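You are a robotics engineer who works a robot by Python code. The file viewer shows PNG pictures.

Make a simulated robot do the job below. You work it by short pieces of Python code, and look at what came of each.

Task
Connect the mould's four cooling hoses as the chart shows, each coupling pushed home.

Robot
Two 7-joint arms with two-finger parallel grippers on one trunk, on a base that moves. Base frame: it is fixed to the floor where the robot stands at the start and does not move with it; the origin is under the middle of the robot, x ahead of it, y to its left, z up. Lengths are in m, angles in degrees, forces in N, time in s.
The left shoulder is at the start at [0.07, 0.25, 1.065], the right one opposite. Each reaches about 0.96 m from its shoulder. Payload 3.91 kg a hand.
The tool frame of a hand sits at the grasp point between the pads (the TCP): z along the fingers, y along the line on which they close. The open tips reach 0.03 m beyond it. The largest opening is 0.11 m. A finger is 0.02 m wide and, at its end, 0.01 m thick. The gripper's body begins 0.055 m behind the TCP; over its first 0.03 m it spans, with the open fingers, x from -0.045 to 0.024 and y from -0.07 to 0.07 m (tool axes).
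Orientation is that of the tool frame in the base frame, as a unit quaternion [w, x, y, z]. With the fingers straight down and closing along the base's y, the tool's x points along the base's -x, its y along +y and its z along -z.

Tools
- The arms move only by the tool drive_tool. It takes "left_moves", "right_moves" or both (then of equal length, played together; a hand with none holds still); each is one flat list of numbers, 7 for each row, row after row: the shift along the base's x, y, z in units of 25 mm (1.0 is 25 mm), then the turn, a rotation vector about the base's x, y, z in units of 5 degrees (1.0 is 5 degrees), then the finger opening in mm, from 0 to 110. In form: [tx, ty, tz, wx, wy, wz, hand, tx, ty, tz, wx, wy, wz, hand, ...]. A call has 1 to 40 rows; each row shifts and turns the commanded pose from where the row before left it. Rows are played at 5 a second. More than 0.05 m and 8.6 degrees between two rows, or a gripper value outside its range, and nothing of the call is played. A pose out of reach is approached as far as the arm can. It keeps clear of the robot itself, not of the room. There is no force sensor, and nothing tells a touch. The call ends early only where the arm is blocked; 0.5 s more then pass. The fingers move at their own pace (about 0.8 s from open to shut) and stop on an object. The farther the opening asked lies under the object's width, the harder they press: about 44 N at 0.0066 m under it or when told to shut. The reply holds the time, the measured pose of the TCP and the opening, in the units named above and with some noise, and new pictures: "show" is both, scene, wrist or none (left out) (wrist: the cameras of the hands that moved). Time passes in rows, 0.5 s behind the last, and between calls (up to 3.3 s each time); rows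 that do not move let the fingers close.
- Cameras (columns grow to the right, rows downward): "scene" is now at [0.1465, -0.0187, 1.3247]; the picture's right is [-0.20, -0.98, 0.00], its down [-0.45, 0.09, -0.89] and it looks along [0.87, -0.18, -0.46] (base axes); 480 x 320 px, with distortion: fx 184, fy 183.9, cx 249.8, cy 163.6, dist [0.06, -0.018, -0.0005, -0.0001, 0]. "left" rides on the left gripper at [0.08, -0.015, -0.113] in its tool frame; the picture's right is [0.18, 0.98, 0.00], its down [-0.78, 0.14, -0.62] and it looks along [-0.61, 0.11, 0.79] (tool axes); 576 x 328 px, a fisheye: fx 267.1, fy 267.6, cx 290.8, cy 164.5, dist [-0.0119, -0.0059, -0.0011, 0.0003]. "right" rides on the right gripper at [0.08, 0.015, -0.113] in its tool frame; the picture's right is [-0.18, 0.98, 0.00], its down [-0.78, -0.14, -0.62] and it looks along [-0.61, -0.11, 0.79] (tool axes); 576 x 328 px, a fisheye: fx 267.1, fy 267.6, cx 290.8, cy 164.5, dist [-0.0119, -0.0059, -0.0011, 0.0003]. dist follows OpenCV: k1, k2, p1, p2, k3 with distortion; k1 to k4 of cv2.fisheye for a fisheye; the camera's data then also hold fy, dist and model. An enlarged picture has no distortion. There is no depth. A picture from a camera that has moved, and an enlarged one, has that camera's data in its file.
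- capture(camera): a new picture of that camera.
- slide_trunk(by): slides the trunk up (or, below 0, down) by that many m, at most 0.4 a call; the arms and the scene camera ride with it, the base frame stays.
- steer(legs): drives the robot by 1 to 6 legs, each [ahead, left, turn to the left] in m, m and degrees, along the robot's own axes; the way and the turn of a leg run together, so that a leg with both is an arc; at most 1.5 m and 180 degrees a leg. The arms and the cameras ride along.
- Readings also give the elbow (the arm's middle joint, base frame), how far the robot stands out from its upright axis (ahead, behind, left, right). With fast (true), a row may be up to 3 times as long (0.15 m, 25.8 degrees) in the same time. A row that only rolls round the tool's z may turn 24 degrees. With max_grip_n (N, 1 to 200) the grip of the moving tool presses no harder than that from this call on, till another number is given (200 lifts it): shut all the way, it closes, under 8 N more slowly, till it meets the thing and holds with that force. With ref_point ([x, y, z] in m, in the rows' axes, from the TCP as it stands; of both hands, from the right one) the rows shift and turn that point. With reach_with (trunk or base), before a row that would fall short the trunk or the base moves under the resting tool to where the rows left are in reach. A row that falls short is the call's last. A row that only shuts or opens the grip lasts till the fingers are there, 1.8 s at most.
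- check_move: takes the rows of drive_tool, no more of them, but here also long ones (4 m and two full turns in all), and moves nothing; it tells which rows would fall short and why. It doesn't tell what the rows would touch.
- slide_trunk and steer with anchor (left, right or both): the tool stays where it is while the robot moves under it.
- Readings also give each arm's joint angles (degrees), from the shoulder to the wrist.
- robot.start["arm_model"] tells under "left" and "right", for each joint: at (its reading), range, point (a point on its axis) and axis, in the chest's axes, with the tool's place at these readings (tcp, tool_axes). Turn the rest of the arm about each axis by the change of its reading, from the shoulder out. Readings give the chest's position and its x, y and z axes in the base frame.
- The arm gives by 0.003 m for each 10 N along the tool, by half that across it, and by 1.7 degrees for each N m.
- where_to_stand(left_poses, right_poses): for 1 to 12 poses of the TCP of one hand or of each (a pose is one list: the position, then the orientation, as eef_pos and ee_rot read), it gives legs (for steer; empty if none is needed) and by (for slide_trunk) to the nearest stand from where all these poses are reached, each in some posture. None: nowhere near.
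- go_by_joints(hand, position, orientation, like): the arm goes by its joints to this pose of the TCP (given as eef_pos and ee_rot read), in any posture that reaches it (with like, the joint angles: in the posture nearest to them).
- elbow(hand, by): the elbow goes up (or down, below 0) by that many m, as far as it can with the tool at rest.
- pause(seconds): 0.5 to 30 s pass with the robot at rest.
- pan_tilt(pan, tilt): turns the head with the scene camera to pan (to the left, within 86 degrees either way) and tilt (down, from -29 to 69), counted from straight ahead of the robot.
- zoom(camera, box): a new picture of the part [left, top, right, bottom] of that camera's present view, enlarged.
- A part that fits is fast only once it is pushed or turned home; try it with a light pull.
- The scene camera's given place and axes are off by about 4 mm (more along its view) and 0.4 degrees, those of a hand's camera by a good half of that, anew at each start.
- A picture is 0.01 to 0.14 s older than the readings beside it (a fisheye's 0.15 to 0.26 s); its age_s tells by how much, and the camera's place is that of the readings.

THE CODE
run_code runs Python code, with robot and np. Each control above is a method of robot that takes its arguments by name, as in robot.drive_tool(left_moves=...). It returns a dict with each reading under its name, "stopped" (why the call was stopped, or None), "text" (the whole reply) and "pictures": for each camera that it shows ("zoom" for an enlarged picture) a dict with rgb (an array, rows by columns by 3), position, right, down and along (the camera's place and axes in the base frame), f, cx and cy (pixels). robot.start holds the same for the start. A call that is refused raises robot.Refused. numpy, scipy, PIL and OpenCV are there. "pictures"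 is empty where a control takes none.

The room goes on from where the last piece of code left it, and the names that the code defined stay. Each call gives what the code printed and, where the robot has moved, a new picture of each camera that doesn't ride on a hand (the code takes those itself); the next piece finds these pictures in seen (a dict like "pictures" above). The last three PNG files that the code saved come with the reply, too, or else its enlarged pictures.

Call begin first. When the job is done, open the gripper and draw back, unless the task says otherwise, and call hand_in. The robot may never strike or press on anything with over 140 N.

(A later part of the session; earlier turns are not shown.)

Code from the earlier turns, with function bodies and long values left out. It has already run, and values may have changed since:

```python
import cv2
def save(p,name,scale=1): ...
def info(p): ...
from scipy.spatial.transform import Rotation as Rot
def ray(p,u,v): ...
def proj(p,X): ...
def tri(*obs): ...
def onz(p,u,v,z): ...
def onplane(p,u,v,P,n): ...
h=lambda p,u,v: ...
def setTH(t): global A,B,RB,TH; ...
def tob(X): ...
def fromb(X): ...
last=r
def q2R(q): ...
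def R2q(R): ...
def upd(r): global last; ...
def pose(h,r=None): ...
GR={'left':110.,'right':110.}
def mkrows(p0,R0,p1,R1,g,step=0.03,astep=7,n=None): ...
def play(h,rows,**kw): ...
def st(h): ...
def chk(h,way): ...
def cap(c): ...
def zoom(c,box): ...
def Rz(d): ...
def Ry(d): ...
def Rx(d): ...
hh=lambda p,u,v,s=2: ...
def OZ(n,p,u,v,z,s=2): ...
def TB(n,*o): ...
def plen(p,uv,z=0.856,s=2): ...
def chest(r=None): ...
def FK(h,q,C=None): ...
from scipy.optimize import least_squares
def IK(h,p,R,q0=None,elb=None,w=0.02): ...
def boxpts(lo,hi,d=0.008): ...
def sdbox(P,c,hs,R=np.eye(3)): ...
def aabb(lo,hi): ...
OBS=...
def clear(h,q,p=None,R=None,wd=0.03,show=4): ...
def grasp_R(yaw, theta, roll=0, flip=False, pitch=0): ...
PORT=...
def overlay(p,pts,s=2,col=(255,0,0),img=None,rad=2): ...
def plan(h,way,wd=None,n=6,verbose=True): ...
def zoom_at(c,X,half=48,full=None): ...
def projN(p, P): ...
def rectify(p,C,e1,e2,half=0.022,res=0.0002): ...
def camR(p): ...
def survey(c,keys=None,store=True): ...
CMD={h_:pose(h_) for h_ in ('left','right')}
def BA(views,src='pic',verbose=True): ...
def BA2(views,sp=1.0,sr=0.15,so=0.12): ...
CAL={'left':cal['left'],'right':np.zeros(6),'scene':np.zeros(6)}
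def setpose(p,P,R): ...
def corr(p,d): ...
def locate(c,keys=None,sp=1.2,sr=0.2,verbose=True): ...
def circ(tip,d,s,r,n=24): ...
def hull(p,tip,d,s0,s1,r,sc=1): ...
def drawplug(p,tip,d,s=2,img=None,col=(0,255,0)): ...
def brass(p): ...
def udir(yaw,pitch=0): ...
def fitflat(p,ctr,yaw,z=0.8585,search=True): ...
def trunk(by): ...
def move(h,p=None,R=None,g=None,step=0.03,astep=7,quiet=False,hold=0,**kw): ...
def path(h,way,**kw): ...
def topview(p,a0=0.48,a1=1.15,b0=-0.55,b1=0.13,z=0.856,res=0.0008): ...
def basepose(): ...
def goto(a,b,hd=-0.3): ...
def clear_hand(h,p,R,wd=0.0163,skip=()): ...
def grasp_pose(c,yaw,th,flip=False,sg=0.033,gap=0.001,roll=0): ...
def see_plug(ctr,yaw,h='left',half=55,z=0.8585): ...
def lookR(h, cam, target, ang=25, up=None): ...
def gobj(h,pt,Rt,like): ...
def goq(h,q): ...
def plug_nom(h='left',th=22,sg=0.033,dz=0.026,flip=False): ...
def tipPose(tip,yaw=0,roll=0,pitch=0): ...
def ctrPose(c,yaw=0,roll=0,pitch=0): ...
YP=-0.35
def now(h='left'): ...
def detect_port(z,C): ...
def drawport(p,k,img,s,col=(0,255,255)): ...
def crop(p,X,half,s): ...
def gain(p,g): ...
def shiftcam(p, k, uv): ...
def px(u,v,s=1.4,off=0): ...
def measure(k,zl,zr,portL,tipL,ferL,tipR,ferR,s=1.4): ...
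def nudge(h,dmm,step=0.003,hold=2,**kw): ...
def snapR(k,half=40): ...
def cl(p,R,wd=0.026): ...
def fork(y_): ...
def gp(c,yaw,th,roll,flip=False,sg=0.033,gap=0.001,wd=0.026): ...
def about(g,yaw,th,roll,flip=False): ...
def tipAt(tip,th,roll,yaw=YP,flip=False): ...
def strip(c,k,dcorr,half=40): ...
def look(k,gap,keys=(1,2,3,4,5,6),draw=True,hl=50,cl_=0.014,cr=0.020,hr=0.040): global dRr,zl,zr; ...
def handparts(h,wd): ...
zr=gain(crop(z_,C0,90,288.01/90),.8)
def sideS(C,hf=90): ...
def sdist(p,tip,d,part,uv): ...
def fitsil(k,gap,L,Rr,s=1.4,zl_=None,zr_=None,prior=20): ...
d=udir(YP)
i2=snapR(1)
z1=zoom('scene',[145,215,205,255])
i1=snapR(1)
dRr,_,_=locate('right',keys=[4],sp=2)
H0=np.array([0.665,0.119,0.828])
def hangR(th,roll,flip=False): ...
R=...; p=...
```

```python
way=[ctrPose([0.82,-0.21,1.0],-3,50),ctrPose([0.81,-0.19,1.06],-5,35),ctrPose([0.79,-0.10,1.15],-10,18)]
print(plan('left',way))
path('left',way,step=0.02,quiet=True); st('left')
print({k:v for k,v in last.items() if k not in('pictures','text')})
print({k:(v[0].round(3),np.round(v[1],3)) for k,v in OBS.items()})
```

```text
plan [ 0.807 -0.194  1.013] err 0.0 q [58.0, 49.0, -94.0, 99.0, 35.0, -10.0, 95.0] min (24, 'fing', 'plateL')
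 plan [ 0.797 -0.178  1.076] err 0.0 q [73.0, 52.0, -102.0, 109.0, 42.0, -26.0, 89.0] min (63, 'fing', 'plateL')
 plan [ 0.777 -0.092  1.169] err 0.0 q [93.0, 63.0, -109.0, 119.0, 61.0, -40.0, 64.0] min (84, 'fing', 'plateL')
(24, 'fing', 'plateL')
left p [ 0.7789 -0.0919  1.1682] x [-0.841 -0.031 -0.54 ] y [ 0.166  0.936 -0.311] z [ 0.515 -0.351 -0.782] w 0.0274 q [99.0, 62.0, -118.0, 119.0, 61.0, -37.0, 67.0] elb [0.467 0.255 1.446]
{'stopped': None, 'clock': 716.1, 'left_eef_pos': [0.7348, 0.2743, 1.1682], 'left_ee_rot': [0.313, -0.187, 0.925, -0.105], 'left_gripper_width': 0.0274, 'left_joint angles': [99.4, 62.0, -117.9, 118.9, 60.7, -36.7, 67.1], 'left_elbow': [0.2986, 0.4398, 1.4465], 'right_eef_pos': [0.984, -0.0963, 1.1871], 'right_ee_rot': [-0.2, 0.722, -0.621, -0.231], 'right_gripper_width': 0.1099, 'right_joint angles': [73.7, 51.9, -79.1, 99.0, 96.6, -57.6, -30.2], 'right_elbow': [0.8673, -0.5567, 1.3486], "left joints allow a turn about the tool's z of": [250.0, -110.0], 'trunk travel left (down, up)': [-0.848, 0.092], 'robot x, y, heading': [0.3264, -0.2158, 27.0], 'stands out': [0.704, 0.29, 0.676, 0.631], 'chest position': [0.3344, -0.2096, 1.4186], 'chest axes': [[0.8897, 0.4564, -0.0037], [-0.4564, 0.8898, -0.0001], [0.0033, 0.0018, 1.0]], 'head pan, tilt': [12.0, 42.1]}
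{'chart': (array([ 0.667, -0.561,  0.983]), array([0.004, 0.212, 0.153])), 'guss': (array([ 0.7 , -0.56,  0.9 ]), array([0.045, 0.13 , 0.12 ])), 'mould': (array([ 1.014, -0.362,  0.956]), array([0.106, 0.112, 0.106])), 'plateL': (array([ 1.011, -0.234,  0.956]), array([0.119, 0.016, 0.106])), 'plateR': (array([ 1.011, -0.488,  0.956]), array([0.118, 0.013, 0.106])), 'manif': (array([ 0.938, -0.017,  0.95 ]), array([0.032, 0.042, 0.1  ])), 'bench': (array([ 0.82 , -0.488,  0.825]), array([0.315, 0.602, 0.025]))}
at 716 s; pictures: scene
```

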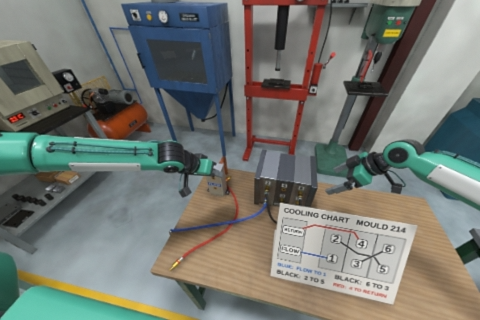

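```python
goto(0.192,-0.20,-0.3); st('left'); st('right'); now('right')
Rg=hangR(35,5); pg=H0-Rg[:,2]*0.024
Rm=Rot.from_rotvec(Rot.from_matrix(Rg@CMD['left'][1].T).as_rotvec()*0.5).as_matrix()@CMD['left'][1]
way=[(np.array([0.72,0.10,1.10]),Rm),(pg-Rg[:,2]*0.10+[0,0,0.03],Rg),(pg-Rg[:,2]*0.06,Rg),(pg,Rg)]
print(plan('left',way,wd=0.04)); chk('left',way)
```

```text
base 0.1943 -0.1993 0.2
left pred-read [-0.0002  0.0059  0.0004]
right pred-read [ 0.0015 -0.0004 -0.0021]
left p [0.7785 0.0484 1.1683] x [-0.842 -0.031 -0.538] y [ 0.166  0.935 -0.313] z [ 0.513 -0.353 -0.783] w 0.0274 q [99.0, 62.0, -118.0, 119.0, 61.0, -37.0, 67.0] elb [0.47  0.396 1.442]
right p [ 0.8281 -0.394   1.187 ] x [-0.257 -0.772 -0.582] y [-0.949  0.316 -0.   ] z [ 0.184  0.552 -0.813] w 0.1099 q [74.0, 52.0, -79.0, 99.0, 97.0, -58.0, -31.0] elb [ 0.52  -0.75   1.347]
  clear [(48, 'fing', 'chart'), (94, 'cam', 'chart'), (96, 'fing', 'mould'), (99, 'body', 'chart')]
 plan [0.72 0.1  1.1 ] err 0.0 q [91.0, 69.0, -117.0, 110.0, 107.0, -37.0, 70.0] min (144, 'fing', 'manif')
 plan [0.656 0.22  0.929] err 0.0 q [57.0, 67.0, -108.0, 78.0, 164.0, -52.0, 50.0] min (99, 'fing', 'bench')
 plan [0.659 0.188 0.876] err 0.0 q [49.0, 61.0, -102.0, 72.0, 164.0, -50.0, 48.0] min (43, 'fing', 'bench')
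 plan [0.663 0.139 0.842] err 0.0 q [46.0, 55.0, -101.0, 71.0, 164.0, -45.0, 48.0] min (-9, 'fing', 'bench')
(-9, 'fing', 'bench')
8 rows: every row is in reach
at 719 s; pictures: scene
```

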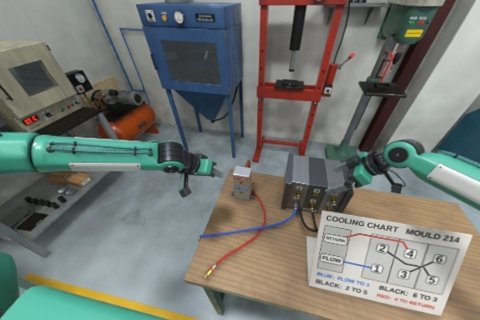

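```python
GR['left']=40
path('left',way[:2],step=0.025,hold=1)
pl=cap('left'); save(pl,'a.png',2)
zl=corr(zoom_at('left',H0,half=50),CAL['left']); save(gain(zl,.8),'b.png',1.5)
zs=zoom_at('scene',H0,half=36); save(zs,'c.png',2)
```

```text
left p [0.7199 0.0962 1.101 ] x [-0.746 -0.618  0.246] y [-0.642  0.572 -0.51 ] z [ 0.175 -0.538 -0.824] w 0.0402 q [90.0, 69.0, -116.0, 111.0, 106.0, -38.0, 71.0] elb [0.428 0.417 1.411]
left p [0.6562 0.2163 0.9304] x [ 0.046 -0.57   0.82 ] y [-0.996 -0.084 -0.003] z [ 0.071 -0.817 -0.572] w 0.0402 q [52.0, 69.0, -100.0, 80.0, 159.0, -52.0, 54.0] elb [0.393 0.419 1.314]
at 723 s; pictures: scene, a.png, b.png, c.png
```

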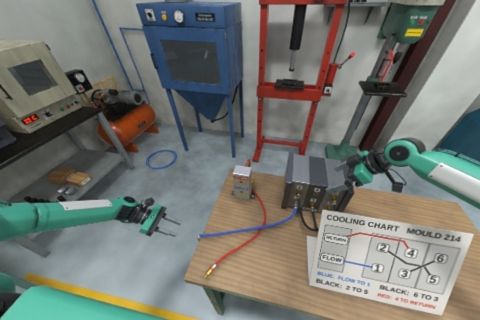

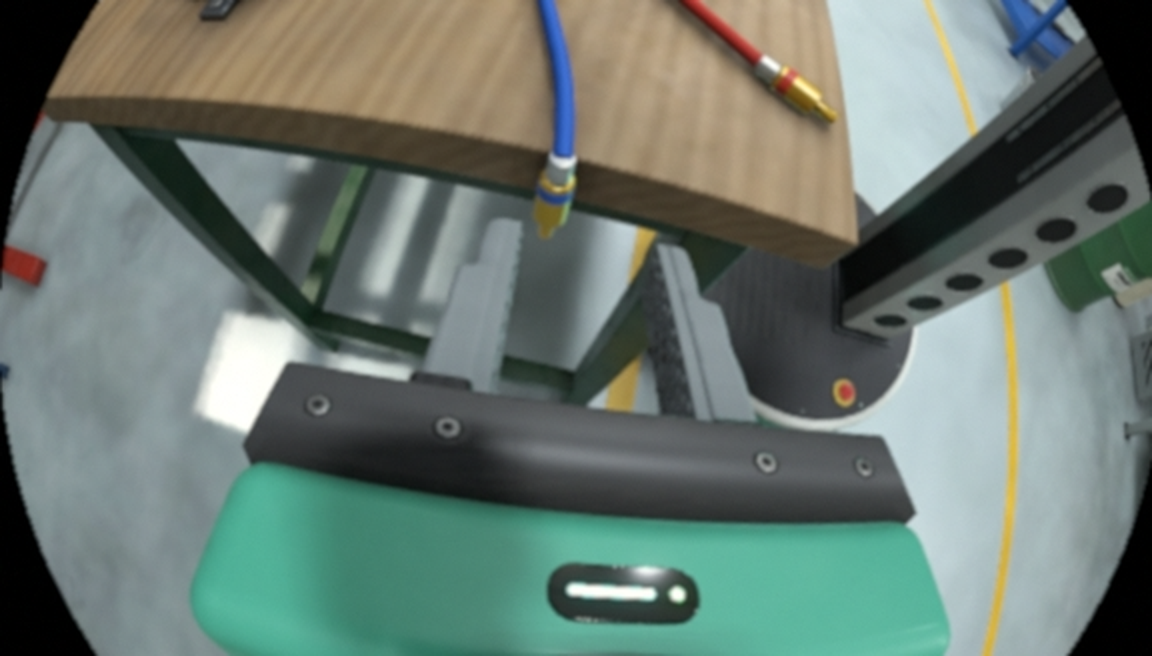

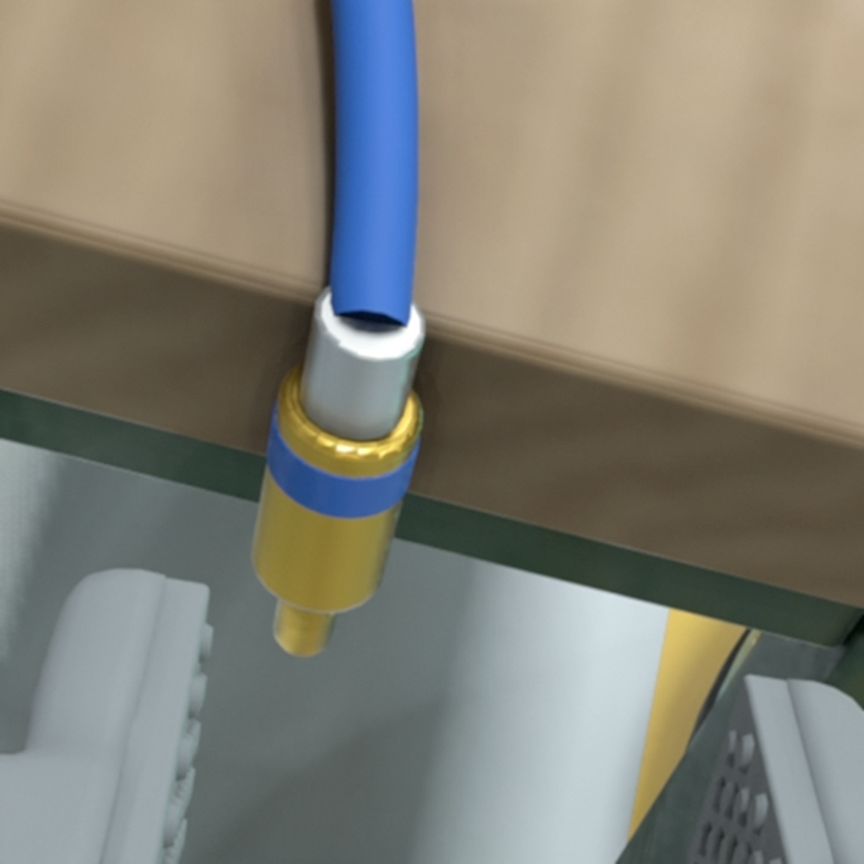

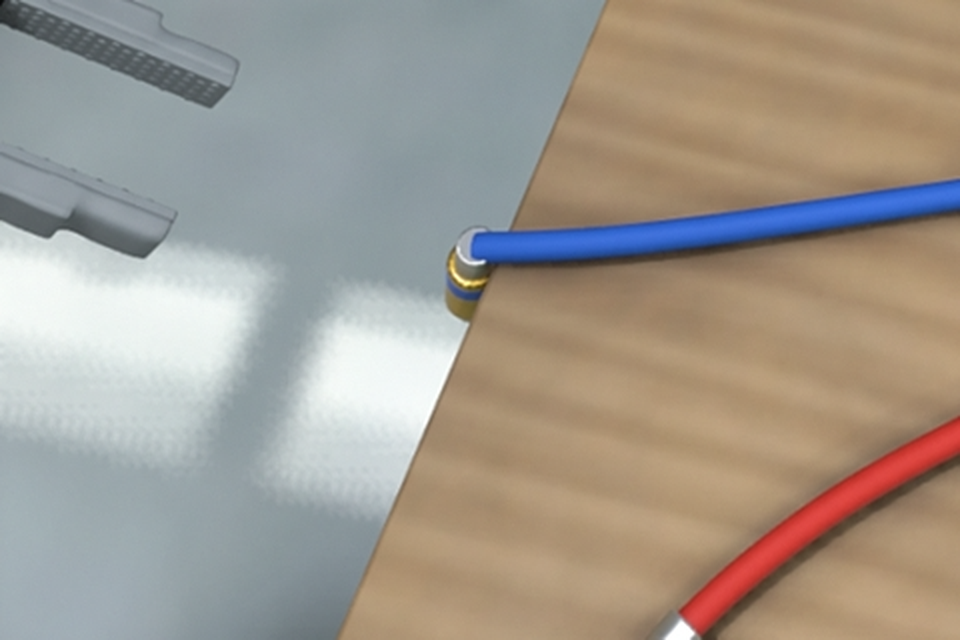

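```python
zA=zl
R2=hangR(35,30); 
way=[(pg-R2[:,2]*0.10+[-0.02,0,-0.0],R2)]
print(plan('left',way,wd=0.04))
path('left',way,step=0.025,hold=2)
zB=corr(zoom_at('left',H0,half=50),CAL['left'])
save(np.hstack([gain(zA,.8)['rgb'],gain(zB,.8)['rgb']]),'b.png',1.4)
```

```text
plan [0.602 0.21  0.899] err 0.0 q [8.0, 73.0, -59.0, 92.0, 164.0, -29.0, 55.0] min (66, 'fing', 'bench')
(66, 'fing', 'bench')
left p [0.6037 0.2062 0.9005] x [ 0.285 -0.498  0.819] y [-0.866 -0.5   -0.003] z [ 0.411 -0.708 -0.574] w 0.0402 q [8.0, 74.0, -60.0, 93.0, 165.0, -28.0, 53.0] elb [0.295 0.43  1.289]
at 725 s; pictures: scene, b.png
```

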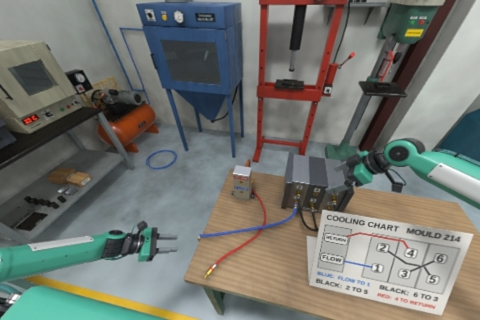

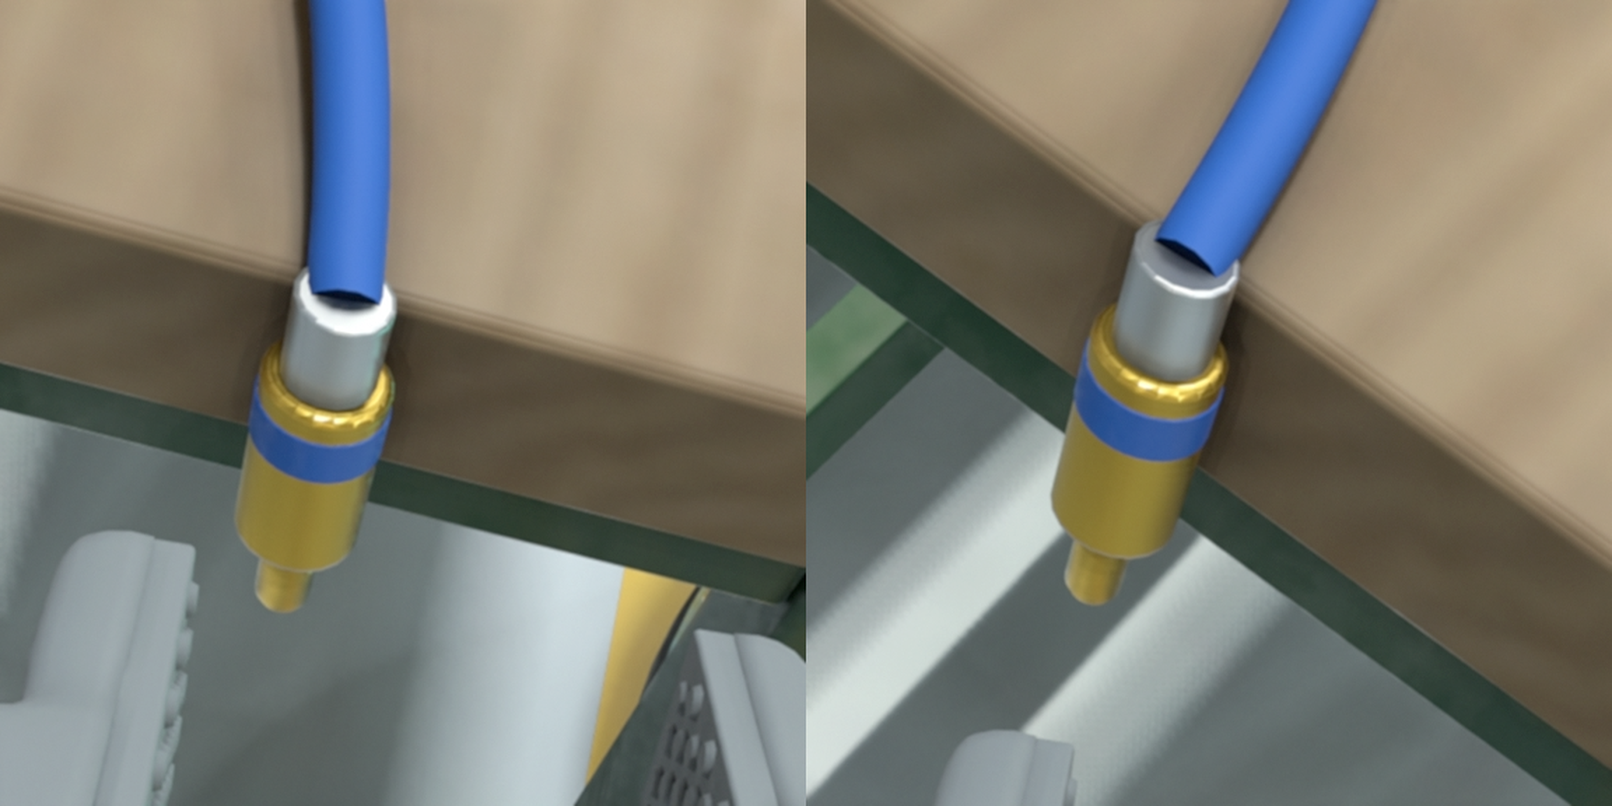

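```python
W=576
f=TB('ferrule',(zA,*px(346,298)),(zB,*px(1187,257,1.4,W)))
t=TB('tip',(zA,*px(282,593)),(zB,*px(1094,584,1.4,W)))
dd=(t-f)/np.linalg.norm(t-f); print(dd,np.linalg.norm(t-f))
for z_,u,v,o in((zA,100,225,0),(zA,700,388,0),(zB,950,95,W),(zB,1500,485,W)): print(tob(onz(z_,*px(u,v,1.4,o),0.849)))
save(np.hstack([drawplug(gain(zA,.8),t,dd,s=1),drawplug(gain(zB,.8),t,dd,s=1)]),'b.png',1.4)
```

```text
ferrule [0.6771 0.1145 0.852 ] [0.4, 0.4]
tip [0.678  0.1275 0.7947] [0.5, 0.5]
[ 0.0152  0.2209 -0.9752] 0.05868817149693971
[0.7097 0.1114 0.849 ]
[0.6297 0.1128 0.849 ]
[0.715  0.1127 0.849 ]
[0.63   0.1122 0.849 ]
at 725 s; pictures: b.png
```

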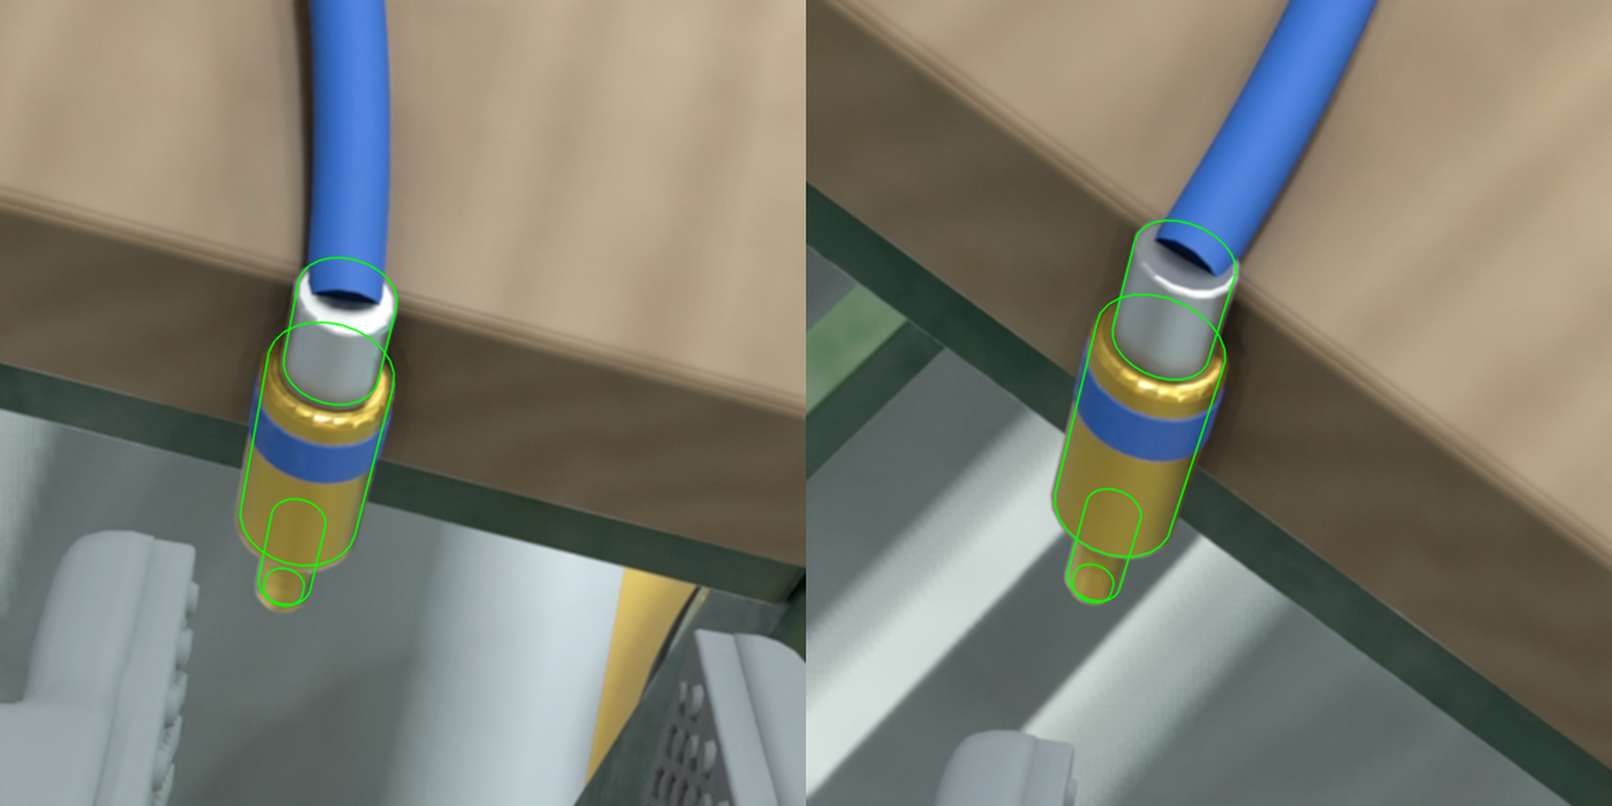

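```python
tipH=np.array([0.6777,0.1295,0.7967]); dH=udir(90,-77.2)
Rg=grasp_R(90,30,0,False,-77.2); g=tipH-dH*0.033; pg=g-Rg[:,2]*0.0245
print(g,pg,Rg.round(2))
way=[(pg-Rg[:,2]*0.07,Rg),(pg-Rg[:,2]*0.03,Rg),(pg,Rg)]
print(plan('left',way,wd=0.03)); chk('left',way)
GR['left']=30
path('left',way[:2],step=0.015,hold=2)
zA=corr(zoom_at('left',g,half=60),CAL['left'])
save(drawplug(gain(zA,.8),tipH,dH,s=1),'b.png',1.5)
```

```text
[0.6777 0.1222 0.8289] [0.6777 0.1402 0.8455] [[-0.   -1.   -0.  ]
 [-0.68  0.   -0.73]
 [ 0.73  0.   -0.68]]
 plan [0.678 0.192 0.893] err 0.0 q [35.0, 62.0, -73.0, 76.0, 131.0, -55.0, 70.0] min (56, 'fing', 'bench')
 plan [0.678 0.162 0.866] err 0.0 q [34.0, 58.0, -74.0, 74.0, 130.0, -52.0, 70.0] min (19, 'fing', 'bench')
 plan [0.678 0.14  0.846] err 0.0 q [34.0, 55.0, -75.0, 73.0, 129.0, -50.0, 70.0] min (-4, 'fing', 'bench')
(-4, 'fing', 'bench')
4 rows: every row is in reach
left p [0.6758 0.1869 0.8928] x [ 0.005 -0.683  0.73 ] y [-1.    -0.005  0.001] z [ 0.003 -0.73  -0.683] w 0.0305 q [31.0, 62.0, -67.0, 77.0, 127.0, -56.0, 72.0] elb [0.379 0.393 1.242]
left p [0.6773 0.1577 0.8662] x [ 0.005 -0.683  0.73 ] y [-1.    -0.005  0.001] z [ 0.003 -0.73  -0.683] w 0.0305 q [30.0, 58.0, -68.0, 76.0, 125.0, -53.0, 73.0] elb [0.388 0.378 1.22 ]
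at 729 s; pictures: scene, b.png
```

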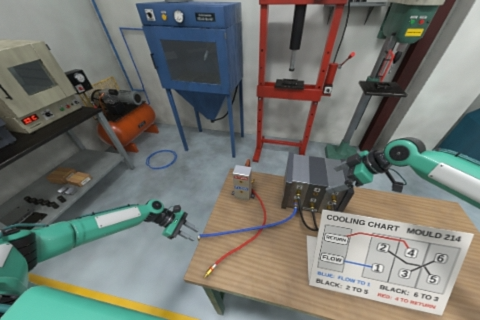

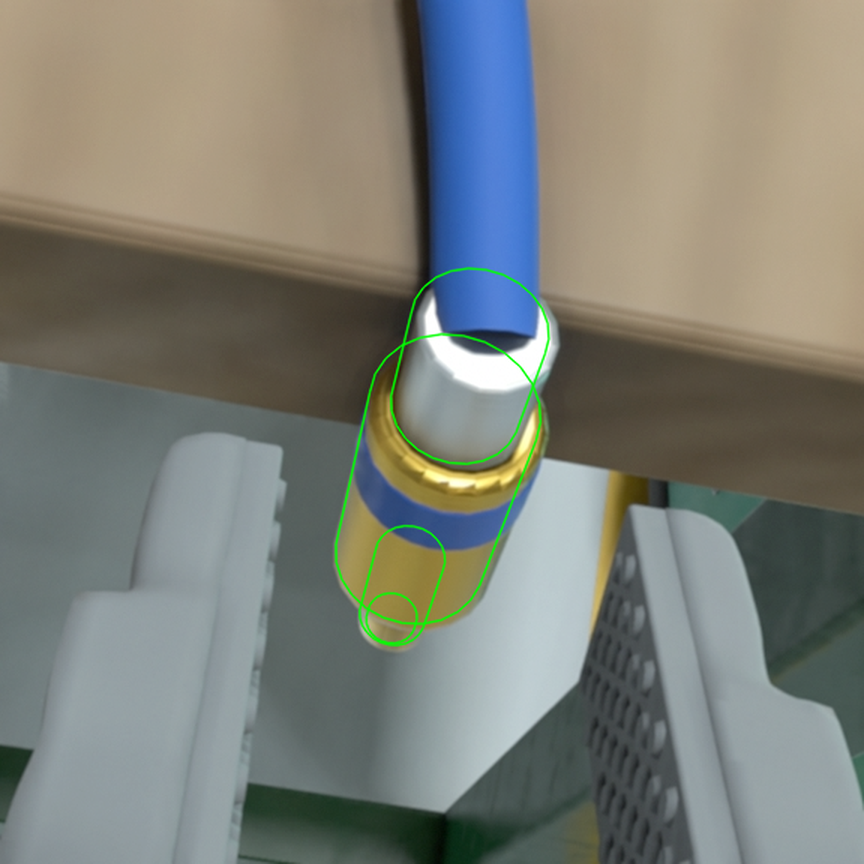

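```python
CMD['left']=(np.array([0.6772,0.1578,0.8662]),CMD['left'][1])
move('left',np.array([0.6772,0.1407,0.8457]),step=0.004,hold=2)
z0=zoom('left',[220,70,360,210])
move('left',g=0,hold=4)
z1=zoom('left',[220,70,360,210]); REF_D=z1
save(np.hstack([z0['rgb'],z1['rgb']]),'b.png',1.3)
```

```text
left p [0.6772 0.1397 0.846 ] x [ 0.005 -0.683  0.73 ] y [-1.    -0.005  0.001] z [ 0.003 -0.73  -0.683] w 0.0305 q [29.0, 55.0, -68.0, 74.0, 124.0, -52.0, 73.0] elb [0.395 0.372 1.206]
left p [0.6771 0.1399 0.846 ] x [ 0.005 -0.684  0.73 ] y [-1.    -0.008  0.   ] z [ 0.005 -0.73  -0.684] w 0.0166 q [29.0, 55.0, -68.0, 74.0, 124.0, -52.0, 73.0] elb [0.395 0.372 1.206]
at 732 s; pictures: scene, b.png
```

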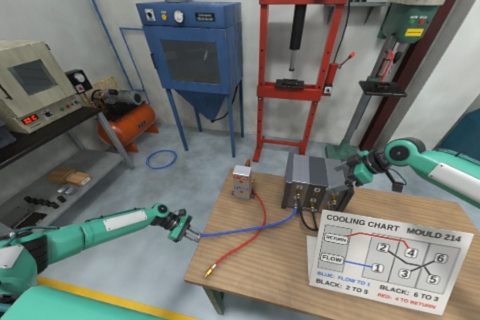

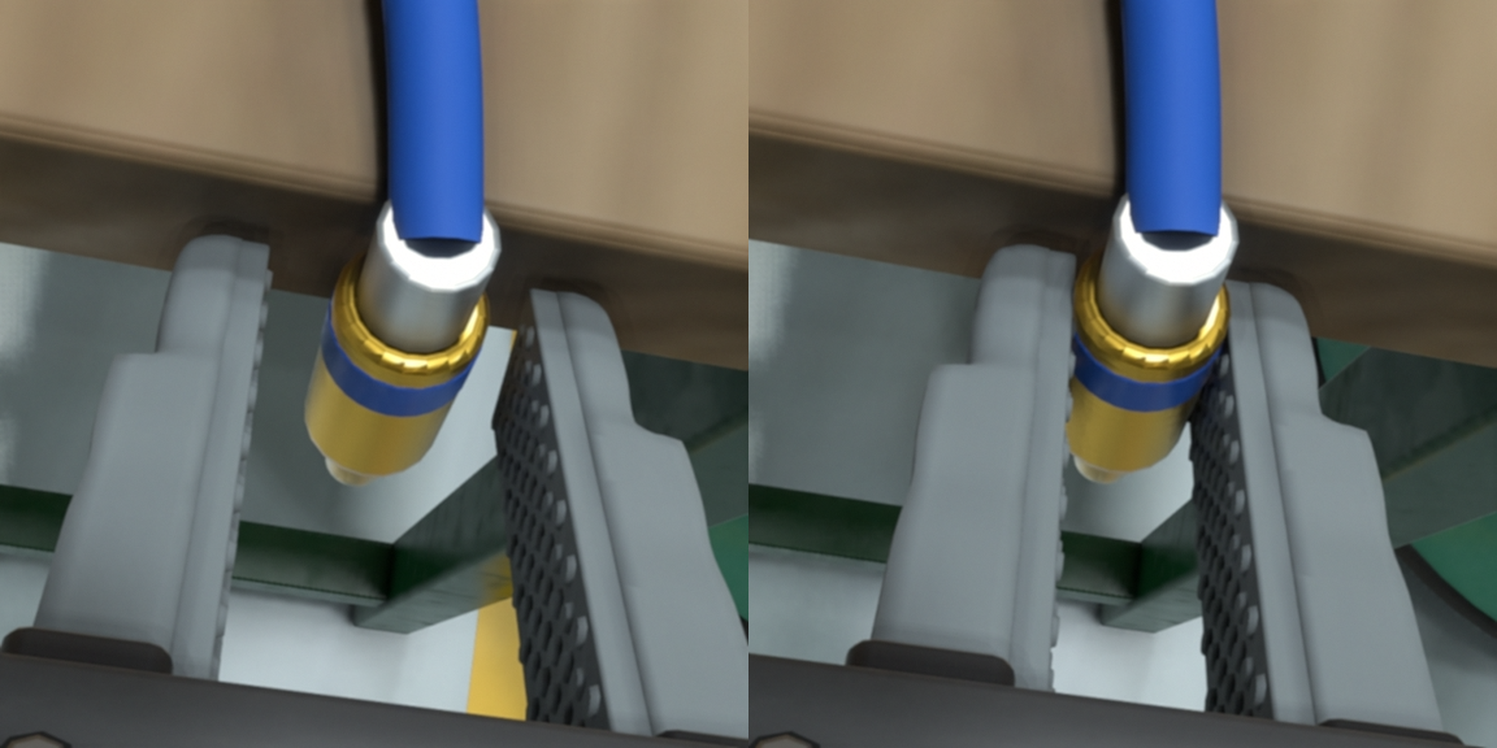

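```python
G=dict(th=30,sg=0.033,dz=0.0245,flip=False)
p0,R0=CMD['left']; Rf=grasp_R(0,30,0)
w=Rot.from_matrix(Rf@R0.T).as_rotvec(); print(np.degrees(w))
Ri=lambda t:Rot.from_rotvec(w*t).as_matrix()@R0
cp=lambda c,R:(np.asarray(c)-R[:,2]*0.0245,R)
way=[(p0+[0.002,0.008,0.01],R0),(p0+[0.03,0.008,0.11],R0),cp([0.74,0.07,0.97],Ri(.45)),cp([0.79,0.0,0.96],Rf),tipPose(PORT['F']-udir(YP)*0.03,YP,0),tipPose(PORT['F']+udir(YP)*0.016,YP,0)]
print(plan('left',way,wd=0.017)); chk('left',way)
for cam,ang in (([0.80,-0.33,1.22],20),([0.82,-0.31,1.22],10),([0.82,-0.30,1.20],0),([0.84,-0.30,1.20],-10)):
    p,R=lookR('right',np.array(cam),[0.89,-0.02,0.93],ang); q,e=IK('right',p,R); print(cam,ang,p.round(3),round(e,1),q.round(),clear('right',q,p,R,wd=0.11))
```

```text
[ 59.763  -59.763  -74.8639]
 plan [0.679 0.149 0.856] err 0.0 q [30.0, 55.0, -67.0, 74.0, 125.0, -53.0, 72.0] min (-3, 'fing', 'bench')
 plan [0.707 0.149 0.956] err 0.0 q [37.0, 62.0, -67.0, 84.0, 123.0, -57.0, 83.0] min (10, 'fing', 'bench')
 plan [0.738 0.079 0.993] err 0.0 q [51.0, 57.0, -76.0, 100.0, 80.0, -59.0, 86.0] min (82, 'fing', 'bench')
 plan [0.778 0.    0.981] err 0.0 q [57.0, 44.0, -89.0, 106.0, 30.0, -65.0, 76.0] min (90, 'body', 'manif')
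 plan [ 0.834 -0.019  0.936] err 0.0 q [56.0, 36.0, -90.0, 90.0, 31.0, -58.0, 72.0] min (48, 'fing', 'manif')
 plan [ 0.88  -0.019  0.936] err 0.0 q [58.0, 32.0, -89.0, 82.0, 36.0, -55.0, 67.0] min (2, 'fing', 'manif')
(-3, 'fing', 'bench')
11 rows: every row is in reach
[0.8, -0.33, 1.22] 20 [ 0.849 -0.215  1.158] 0.0 [ 78.  27. -85.  87.  86. -62. -16.] [(65, 'fing', 'plateL'), (68, 'fing', 'mould'), (93, 'cam', 'chart'), (133, 'body', 'mould')]
[0.82, -0.31, 1.22] 10 [ 0.865 -0.186  1.175] 0.0 [ 76.  25. -82.  84.  90. -57. -22.] [(87, 'fing', 'plateL'), (101, 'fing', 'mould'), (105, 'cam', 'chart'), (143, 'body', 'mould')]
[0.82, -0.3, 1.2] 0 [ 0.868 -0.171  1.181] 0.0 [ 72.  26. -79.  85.  92. -48. -26.] [(94, 'cam', 'chart'), (103, 'fing', 'plateL'), (120, 'fing', 'mould'), (132, 'fore', 'chart')]
[0.84, -0.3, 1.2] -10 [ 0.879 -0.166  1.204] 0.0 [ 69.  25. -73.  82. 102. -46. -39.] [(107, 'cam', 'chart'), (119, 'fore', 'chart'), (126, 'cam', 'mould'), (132, 'fing', 'plateL')]
at 732 s; pictures: scene
```

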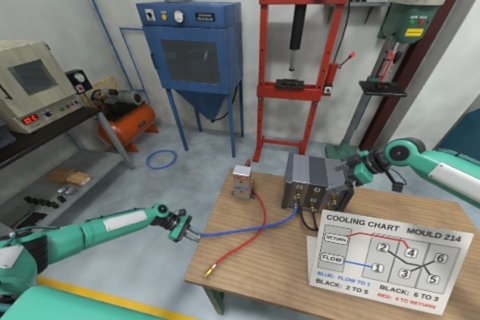

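```python
path('left',way[:2],step=0.012,quiet=True)
path('left',way[2:4],step=0.012,astep=5,hold=2)
z1=zoom('left',[220,70,360,210])
save(np.hstack([REF_D['rgb'],z1['rgb']]),'b.png',1.3)
p,R=lookR('right',np.array([0.80,-0.35,1.19]),[0.89,-0.02,0.93],15)
print(plan('right',[(p,R)],wd=0.11))
```

```text
left p [0.7388 0.0783 0.9931] x [-0.67  -0.71   0.217] y [-0.74   0.612 -0.279] z [ 0.065 -0.348 -0.935] w 0.0166 q [51.0, 57.0, -75.0, 100.0, 80.0, -59.0, 87.0] elb [0.453 0.378 1.273]
left p [ 0.7785 -0.0004  0.9808] x [-0.867  0.001 -0.498] y [ 0.003  1.    -0.003] z [ 0.498 -0.004 -0.867] w 0.0165 q [56.0, 44.0, -89.0, 106.0, 30.0, -65.0, 75.0] elb [0.517 0.316 1.248]
 plan [ 0.849 -0.226  1.15 ] err 0.0 q [73.0, 31.0, -82.0, 90.0, 89.0, -53.0, -22.0] min (47, 'fing', 'chart')
(47, 'fing', 'chart')
at 742 s; pictures: scene, b.png
```

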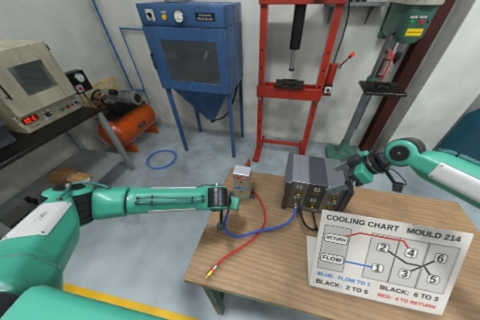

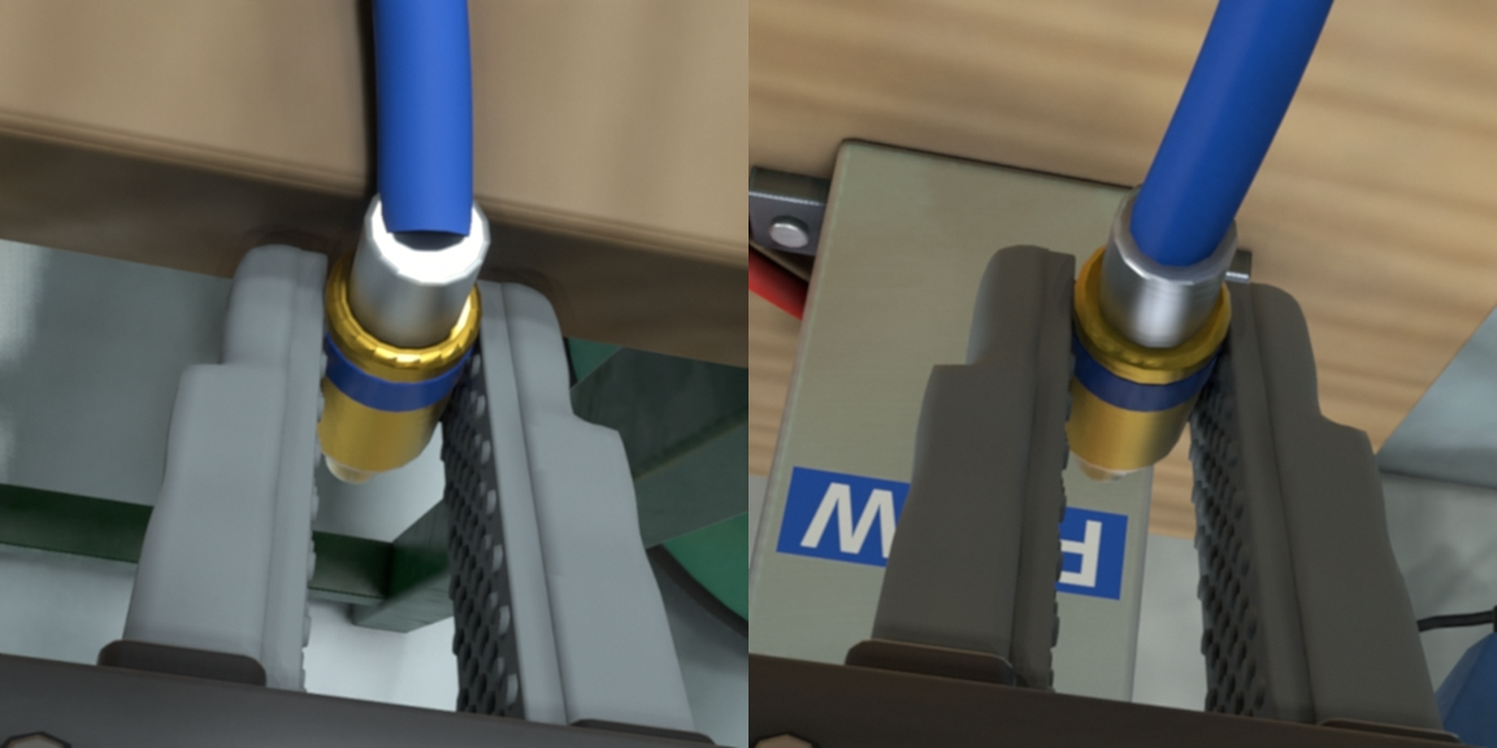

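```python
path('right',[(p,R)],step=0.02,hold=1); now('right')
path('left',[tipPose(PORT['F']-udir(YP)*0.025,YP,0)],step=0.01,hold=2)
pr=cap('right'); save(pr,'a.png',2)
dRr,v,im=locate('right',keys=['F','R'],sp=2); save(im,'c.png')
look('F',25,keys=('F','R'),hr=0.052,cr=0.014,hl=60)
```

```text
right p [ 0.8504 -0.2259  1.1505] x [-0.207 -0.766 -0.609] y [-0.965  0.261  0.   ] z [ 0.159  0.588 -0.793] w 0.1099 q [73.0, 32.0, -82.0, 90.0, 88.0, -53.0, -22.0] elb [ 0.602 -0.64   1.313]
  clear [(59, 'fing', 'plateL'), (61, 'fing', 'mould'), (67, 'cam', 'chart'), (112, 'body', 'chart')]
left p [ 0.8394 -0.0187  0.9349] x [-0.866  0.001 -0.5  ] y [ 0.004  1.    -0.005] z [ 0.5   -0.006 -0.866] w 0.0162 q [56.0, 36.0, -89.0, 90.0, 32.0, -59.0, 71.0] elb [0.545 0.267 1.229]
locate right ['F', 'R'] [-1.79 -0.56 -0.38  0.06 -0.11  0.01] res 0.03
locate right ['F', 'R'] [-1.79 -0.53 -0.42  0.07 -0.11  0.01] res 0.03
at 747 s; pictures: scene, a.png, c.png, b.png
```

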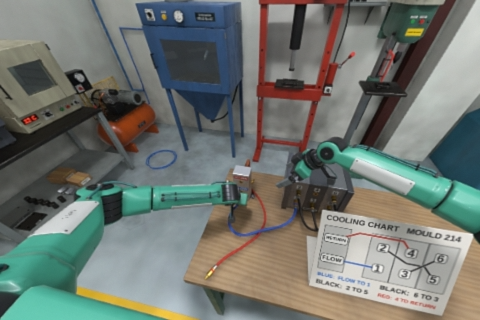

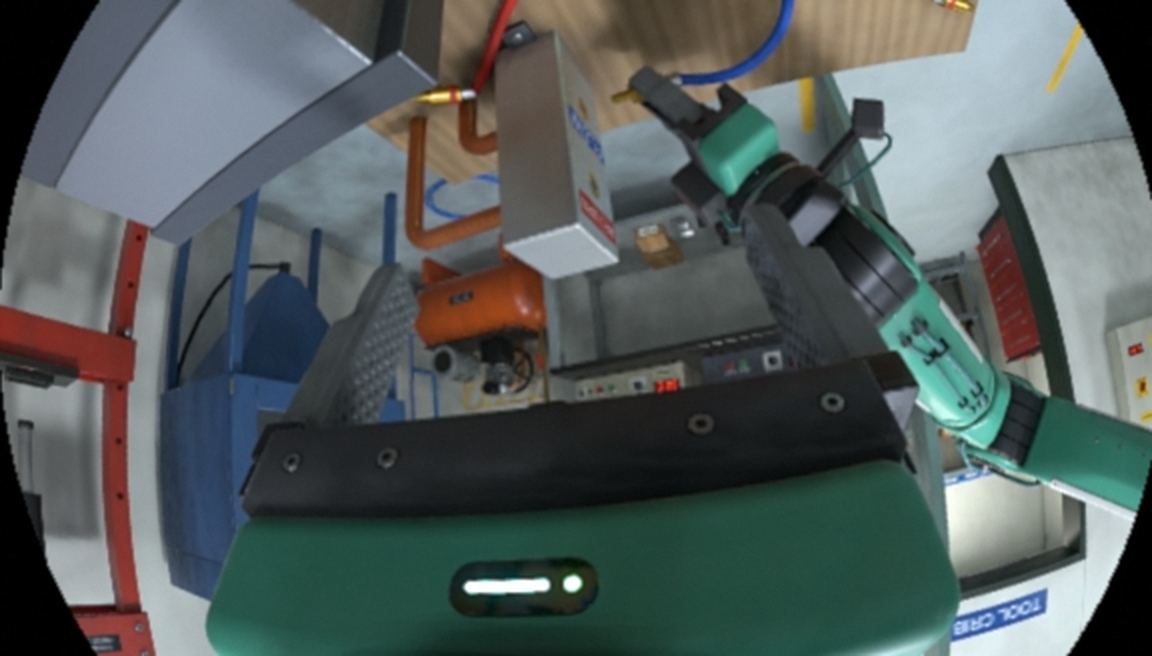

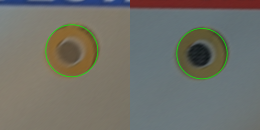

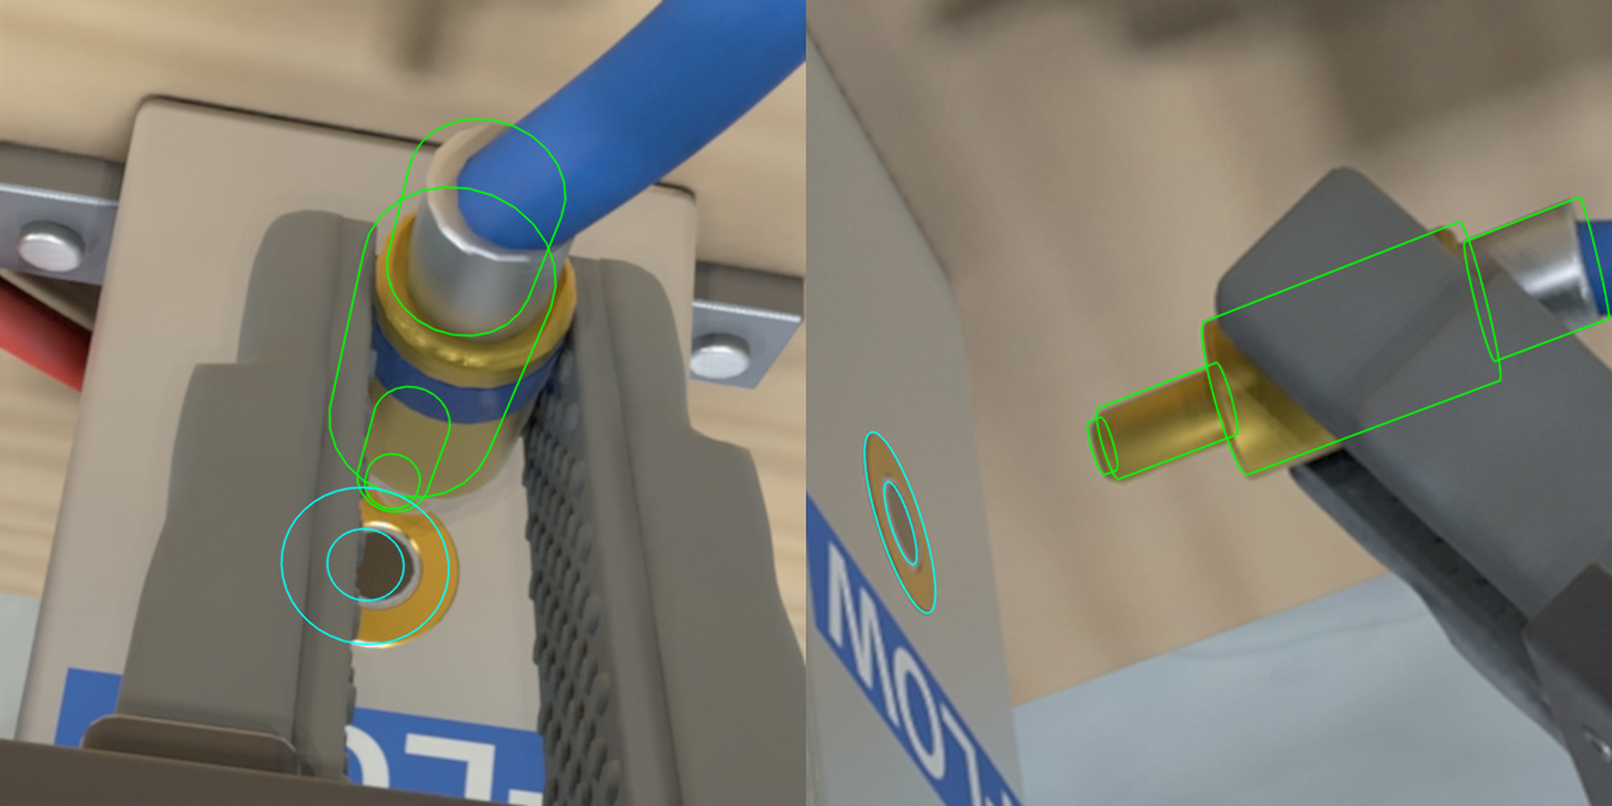

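```python
nudge('left',d*15,step=0.005)
look('F',10,keys=('F','R'),draw=False,hr=0.044,cr=0.020,hl=50)
print((projN(zl,PORT['F'][None])+.5)*1.4-.5)
```

```text
left p [ 0.8551 -0.019   0.9365] x [-0.867  0.001 -0.498] y [ 0.004  1.    -0.005] z [ 0.498 -0.006 -0.867] w 0.0162 q [57.0, 35.0, -90.0, 88.0, 33.0, -57.0, 70.0] elb [0.55  0.263 1.229]
locate right ['F', 'R'] [-1.61 -0.44 -0.21  0.04 -0.1   0.01] res 0.03
[[372.9795 537.9981]]
at 748 s; pictures: scene, b.png
```

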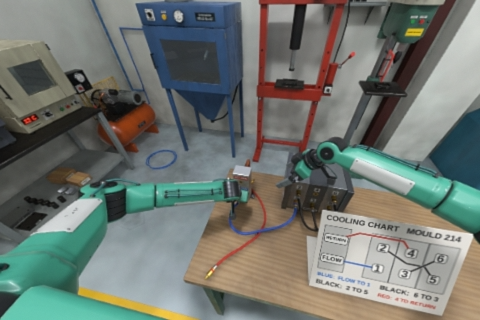

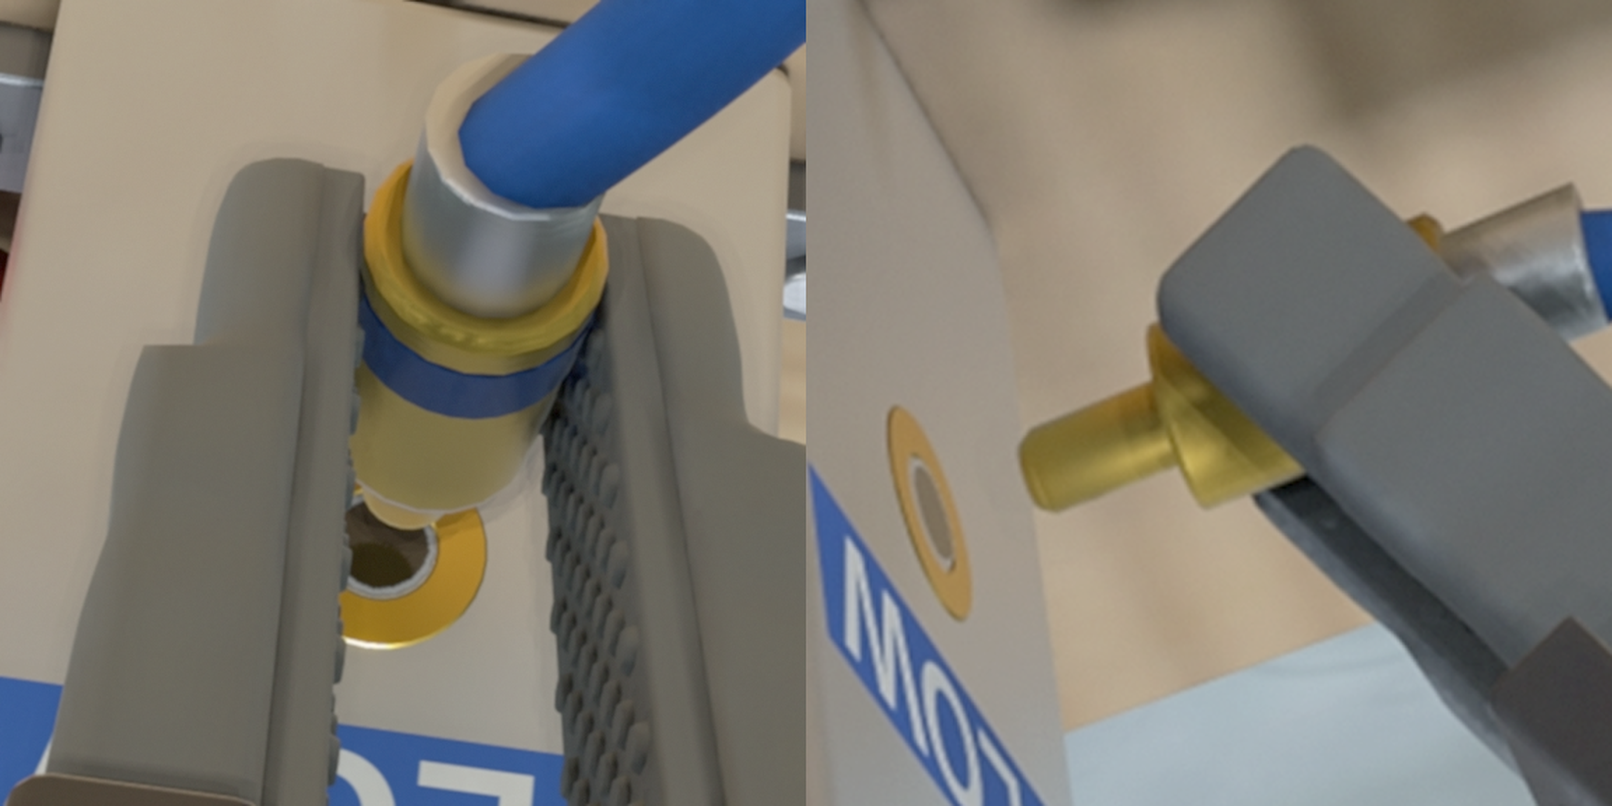

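```python
def fitring(p,k,pts,s=1.4,off=0,r=0.0105):
    def mk(x):
        q=dict(p); q['position']=np.array(p['position'])+(np.array(p['right'])*x[0]+np.array(p['down'])*x[1])/1000; return q
    def f(x):
        P=projN(mk(x),circ(PORT[k],np.array([1.,0,0]),0,r,120)).astype(np.float32); H=cv2.convexHull(P)
        return np.array([cv2.pointPolygonTest(H,tuple(map(float,px(*u,s,off))),True) for u in pts])
    r_=least_squares(f,[0.,0.],jac=lambda x:np.array([(f(x+e*.05)-f(x-e*.05))/.1 for e in np.eye(2)]).T)
    print('ring shift',r_.x.round(2),r_.fun.round(1)); return mk(r_.x)
zl2=fitring(zl,'F',[(486,550),(470,603),(430,641),(385,650),(345,640),(480,512)])
zr2=fitring(zr,'F',[(896,405),(888,440),(900,510),(930,582),(961,620),(971,590),(955,505),(925,438)],off=576)
t,dd=fitsil('F',10,{1:[(365,497),(432,520)],0:[(400,529),(380,519)],2:[(360,480),(400,505),(440,512),(480,501),(512,475),(535,437),(365,235),(380,190),(607,255)],3:[(428,115),(408,190),(450,75),(490,57),(600,205),(583,255)]},
 {1:[(1045,425),(1140,386),(1080,503),(1165,470)],0:[(1018,455),(1030,492)],2:[(1148,335),(1210,506),(1295,476),(1420,214)],3:[(1460,232),(1560,188),(1580,337),(1608,322)]},zl_=zl2,zr_=zr2)
```

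```text
ring shift [-0.65 -0.73] [ 0.9  1.4 -1.4 -1.   1.2 -1.2]
ring shift [-0.04 -0.18] [ 0.2  0.5 -0.9  0.3  0.4  0.2 -0.9  0.7]
tip-port mm [-10.56   0.92  -0.57] yaw 0.05 pitch 0.39 res [0.7, 3.0, -1.4, -1.5, 1.2, 0.9, 0.2, 1.1, 0.9, -1.9, -2.4, -0.3, -0.3, -0.1, -1.0, 0.8, 3.0, -0.2, -2.5, 0.8, 0.1, 0.2, 0.1, -0.1, 1.1, -0.3, -0.7, -2.5, -3.5, 2.0, -0.6, 0.3, 3.1, 0.0, 0.0]
at 748 s; pictures: b.png
```

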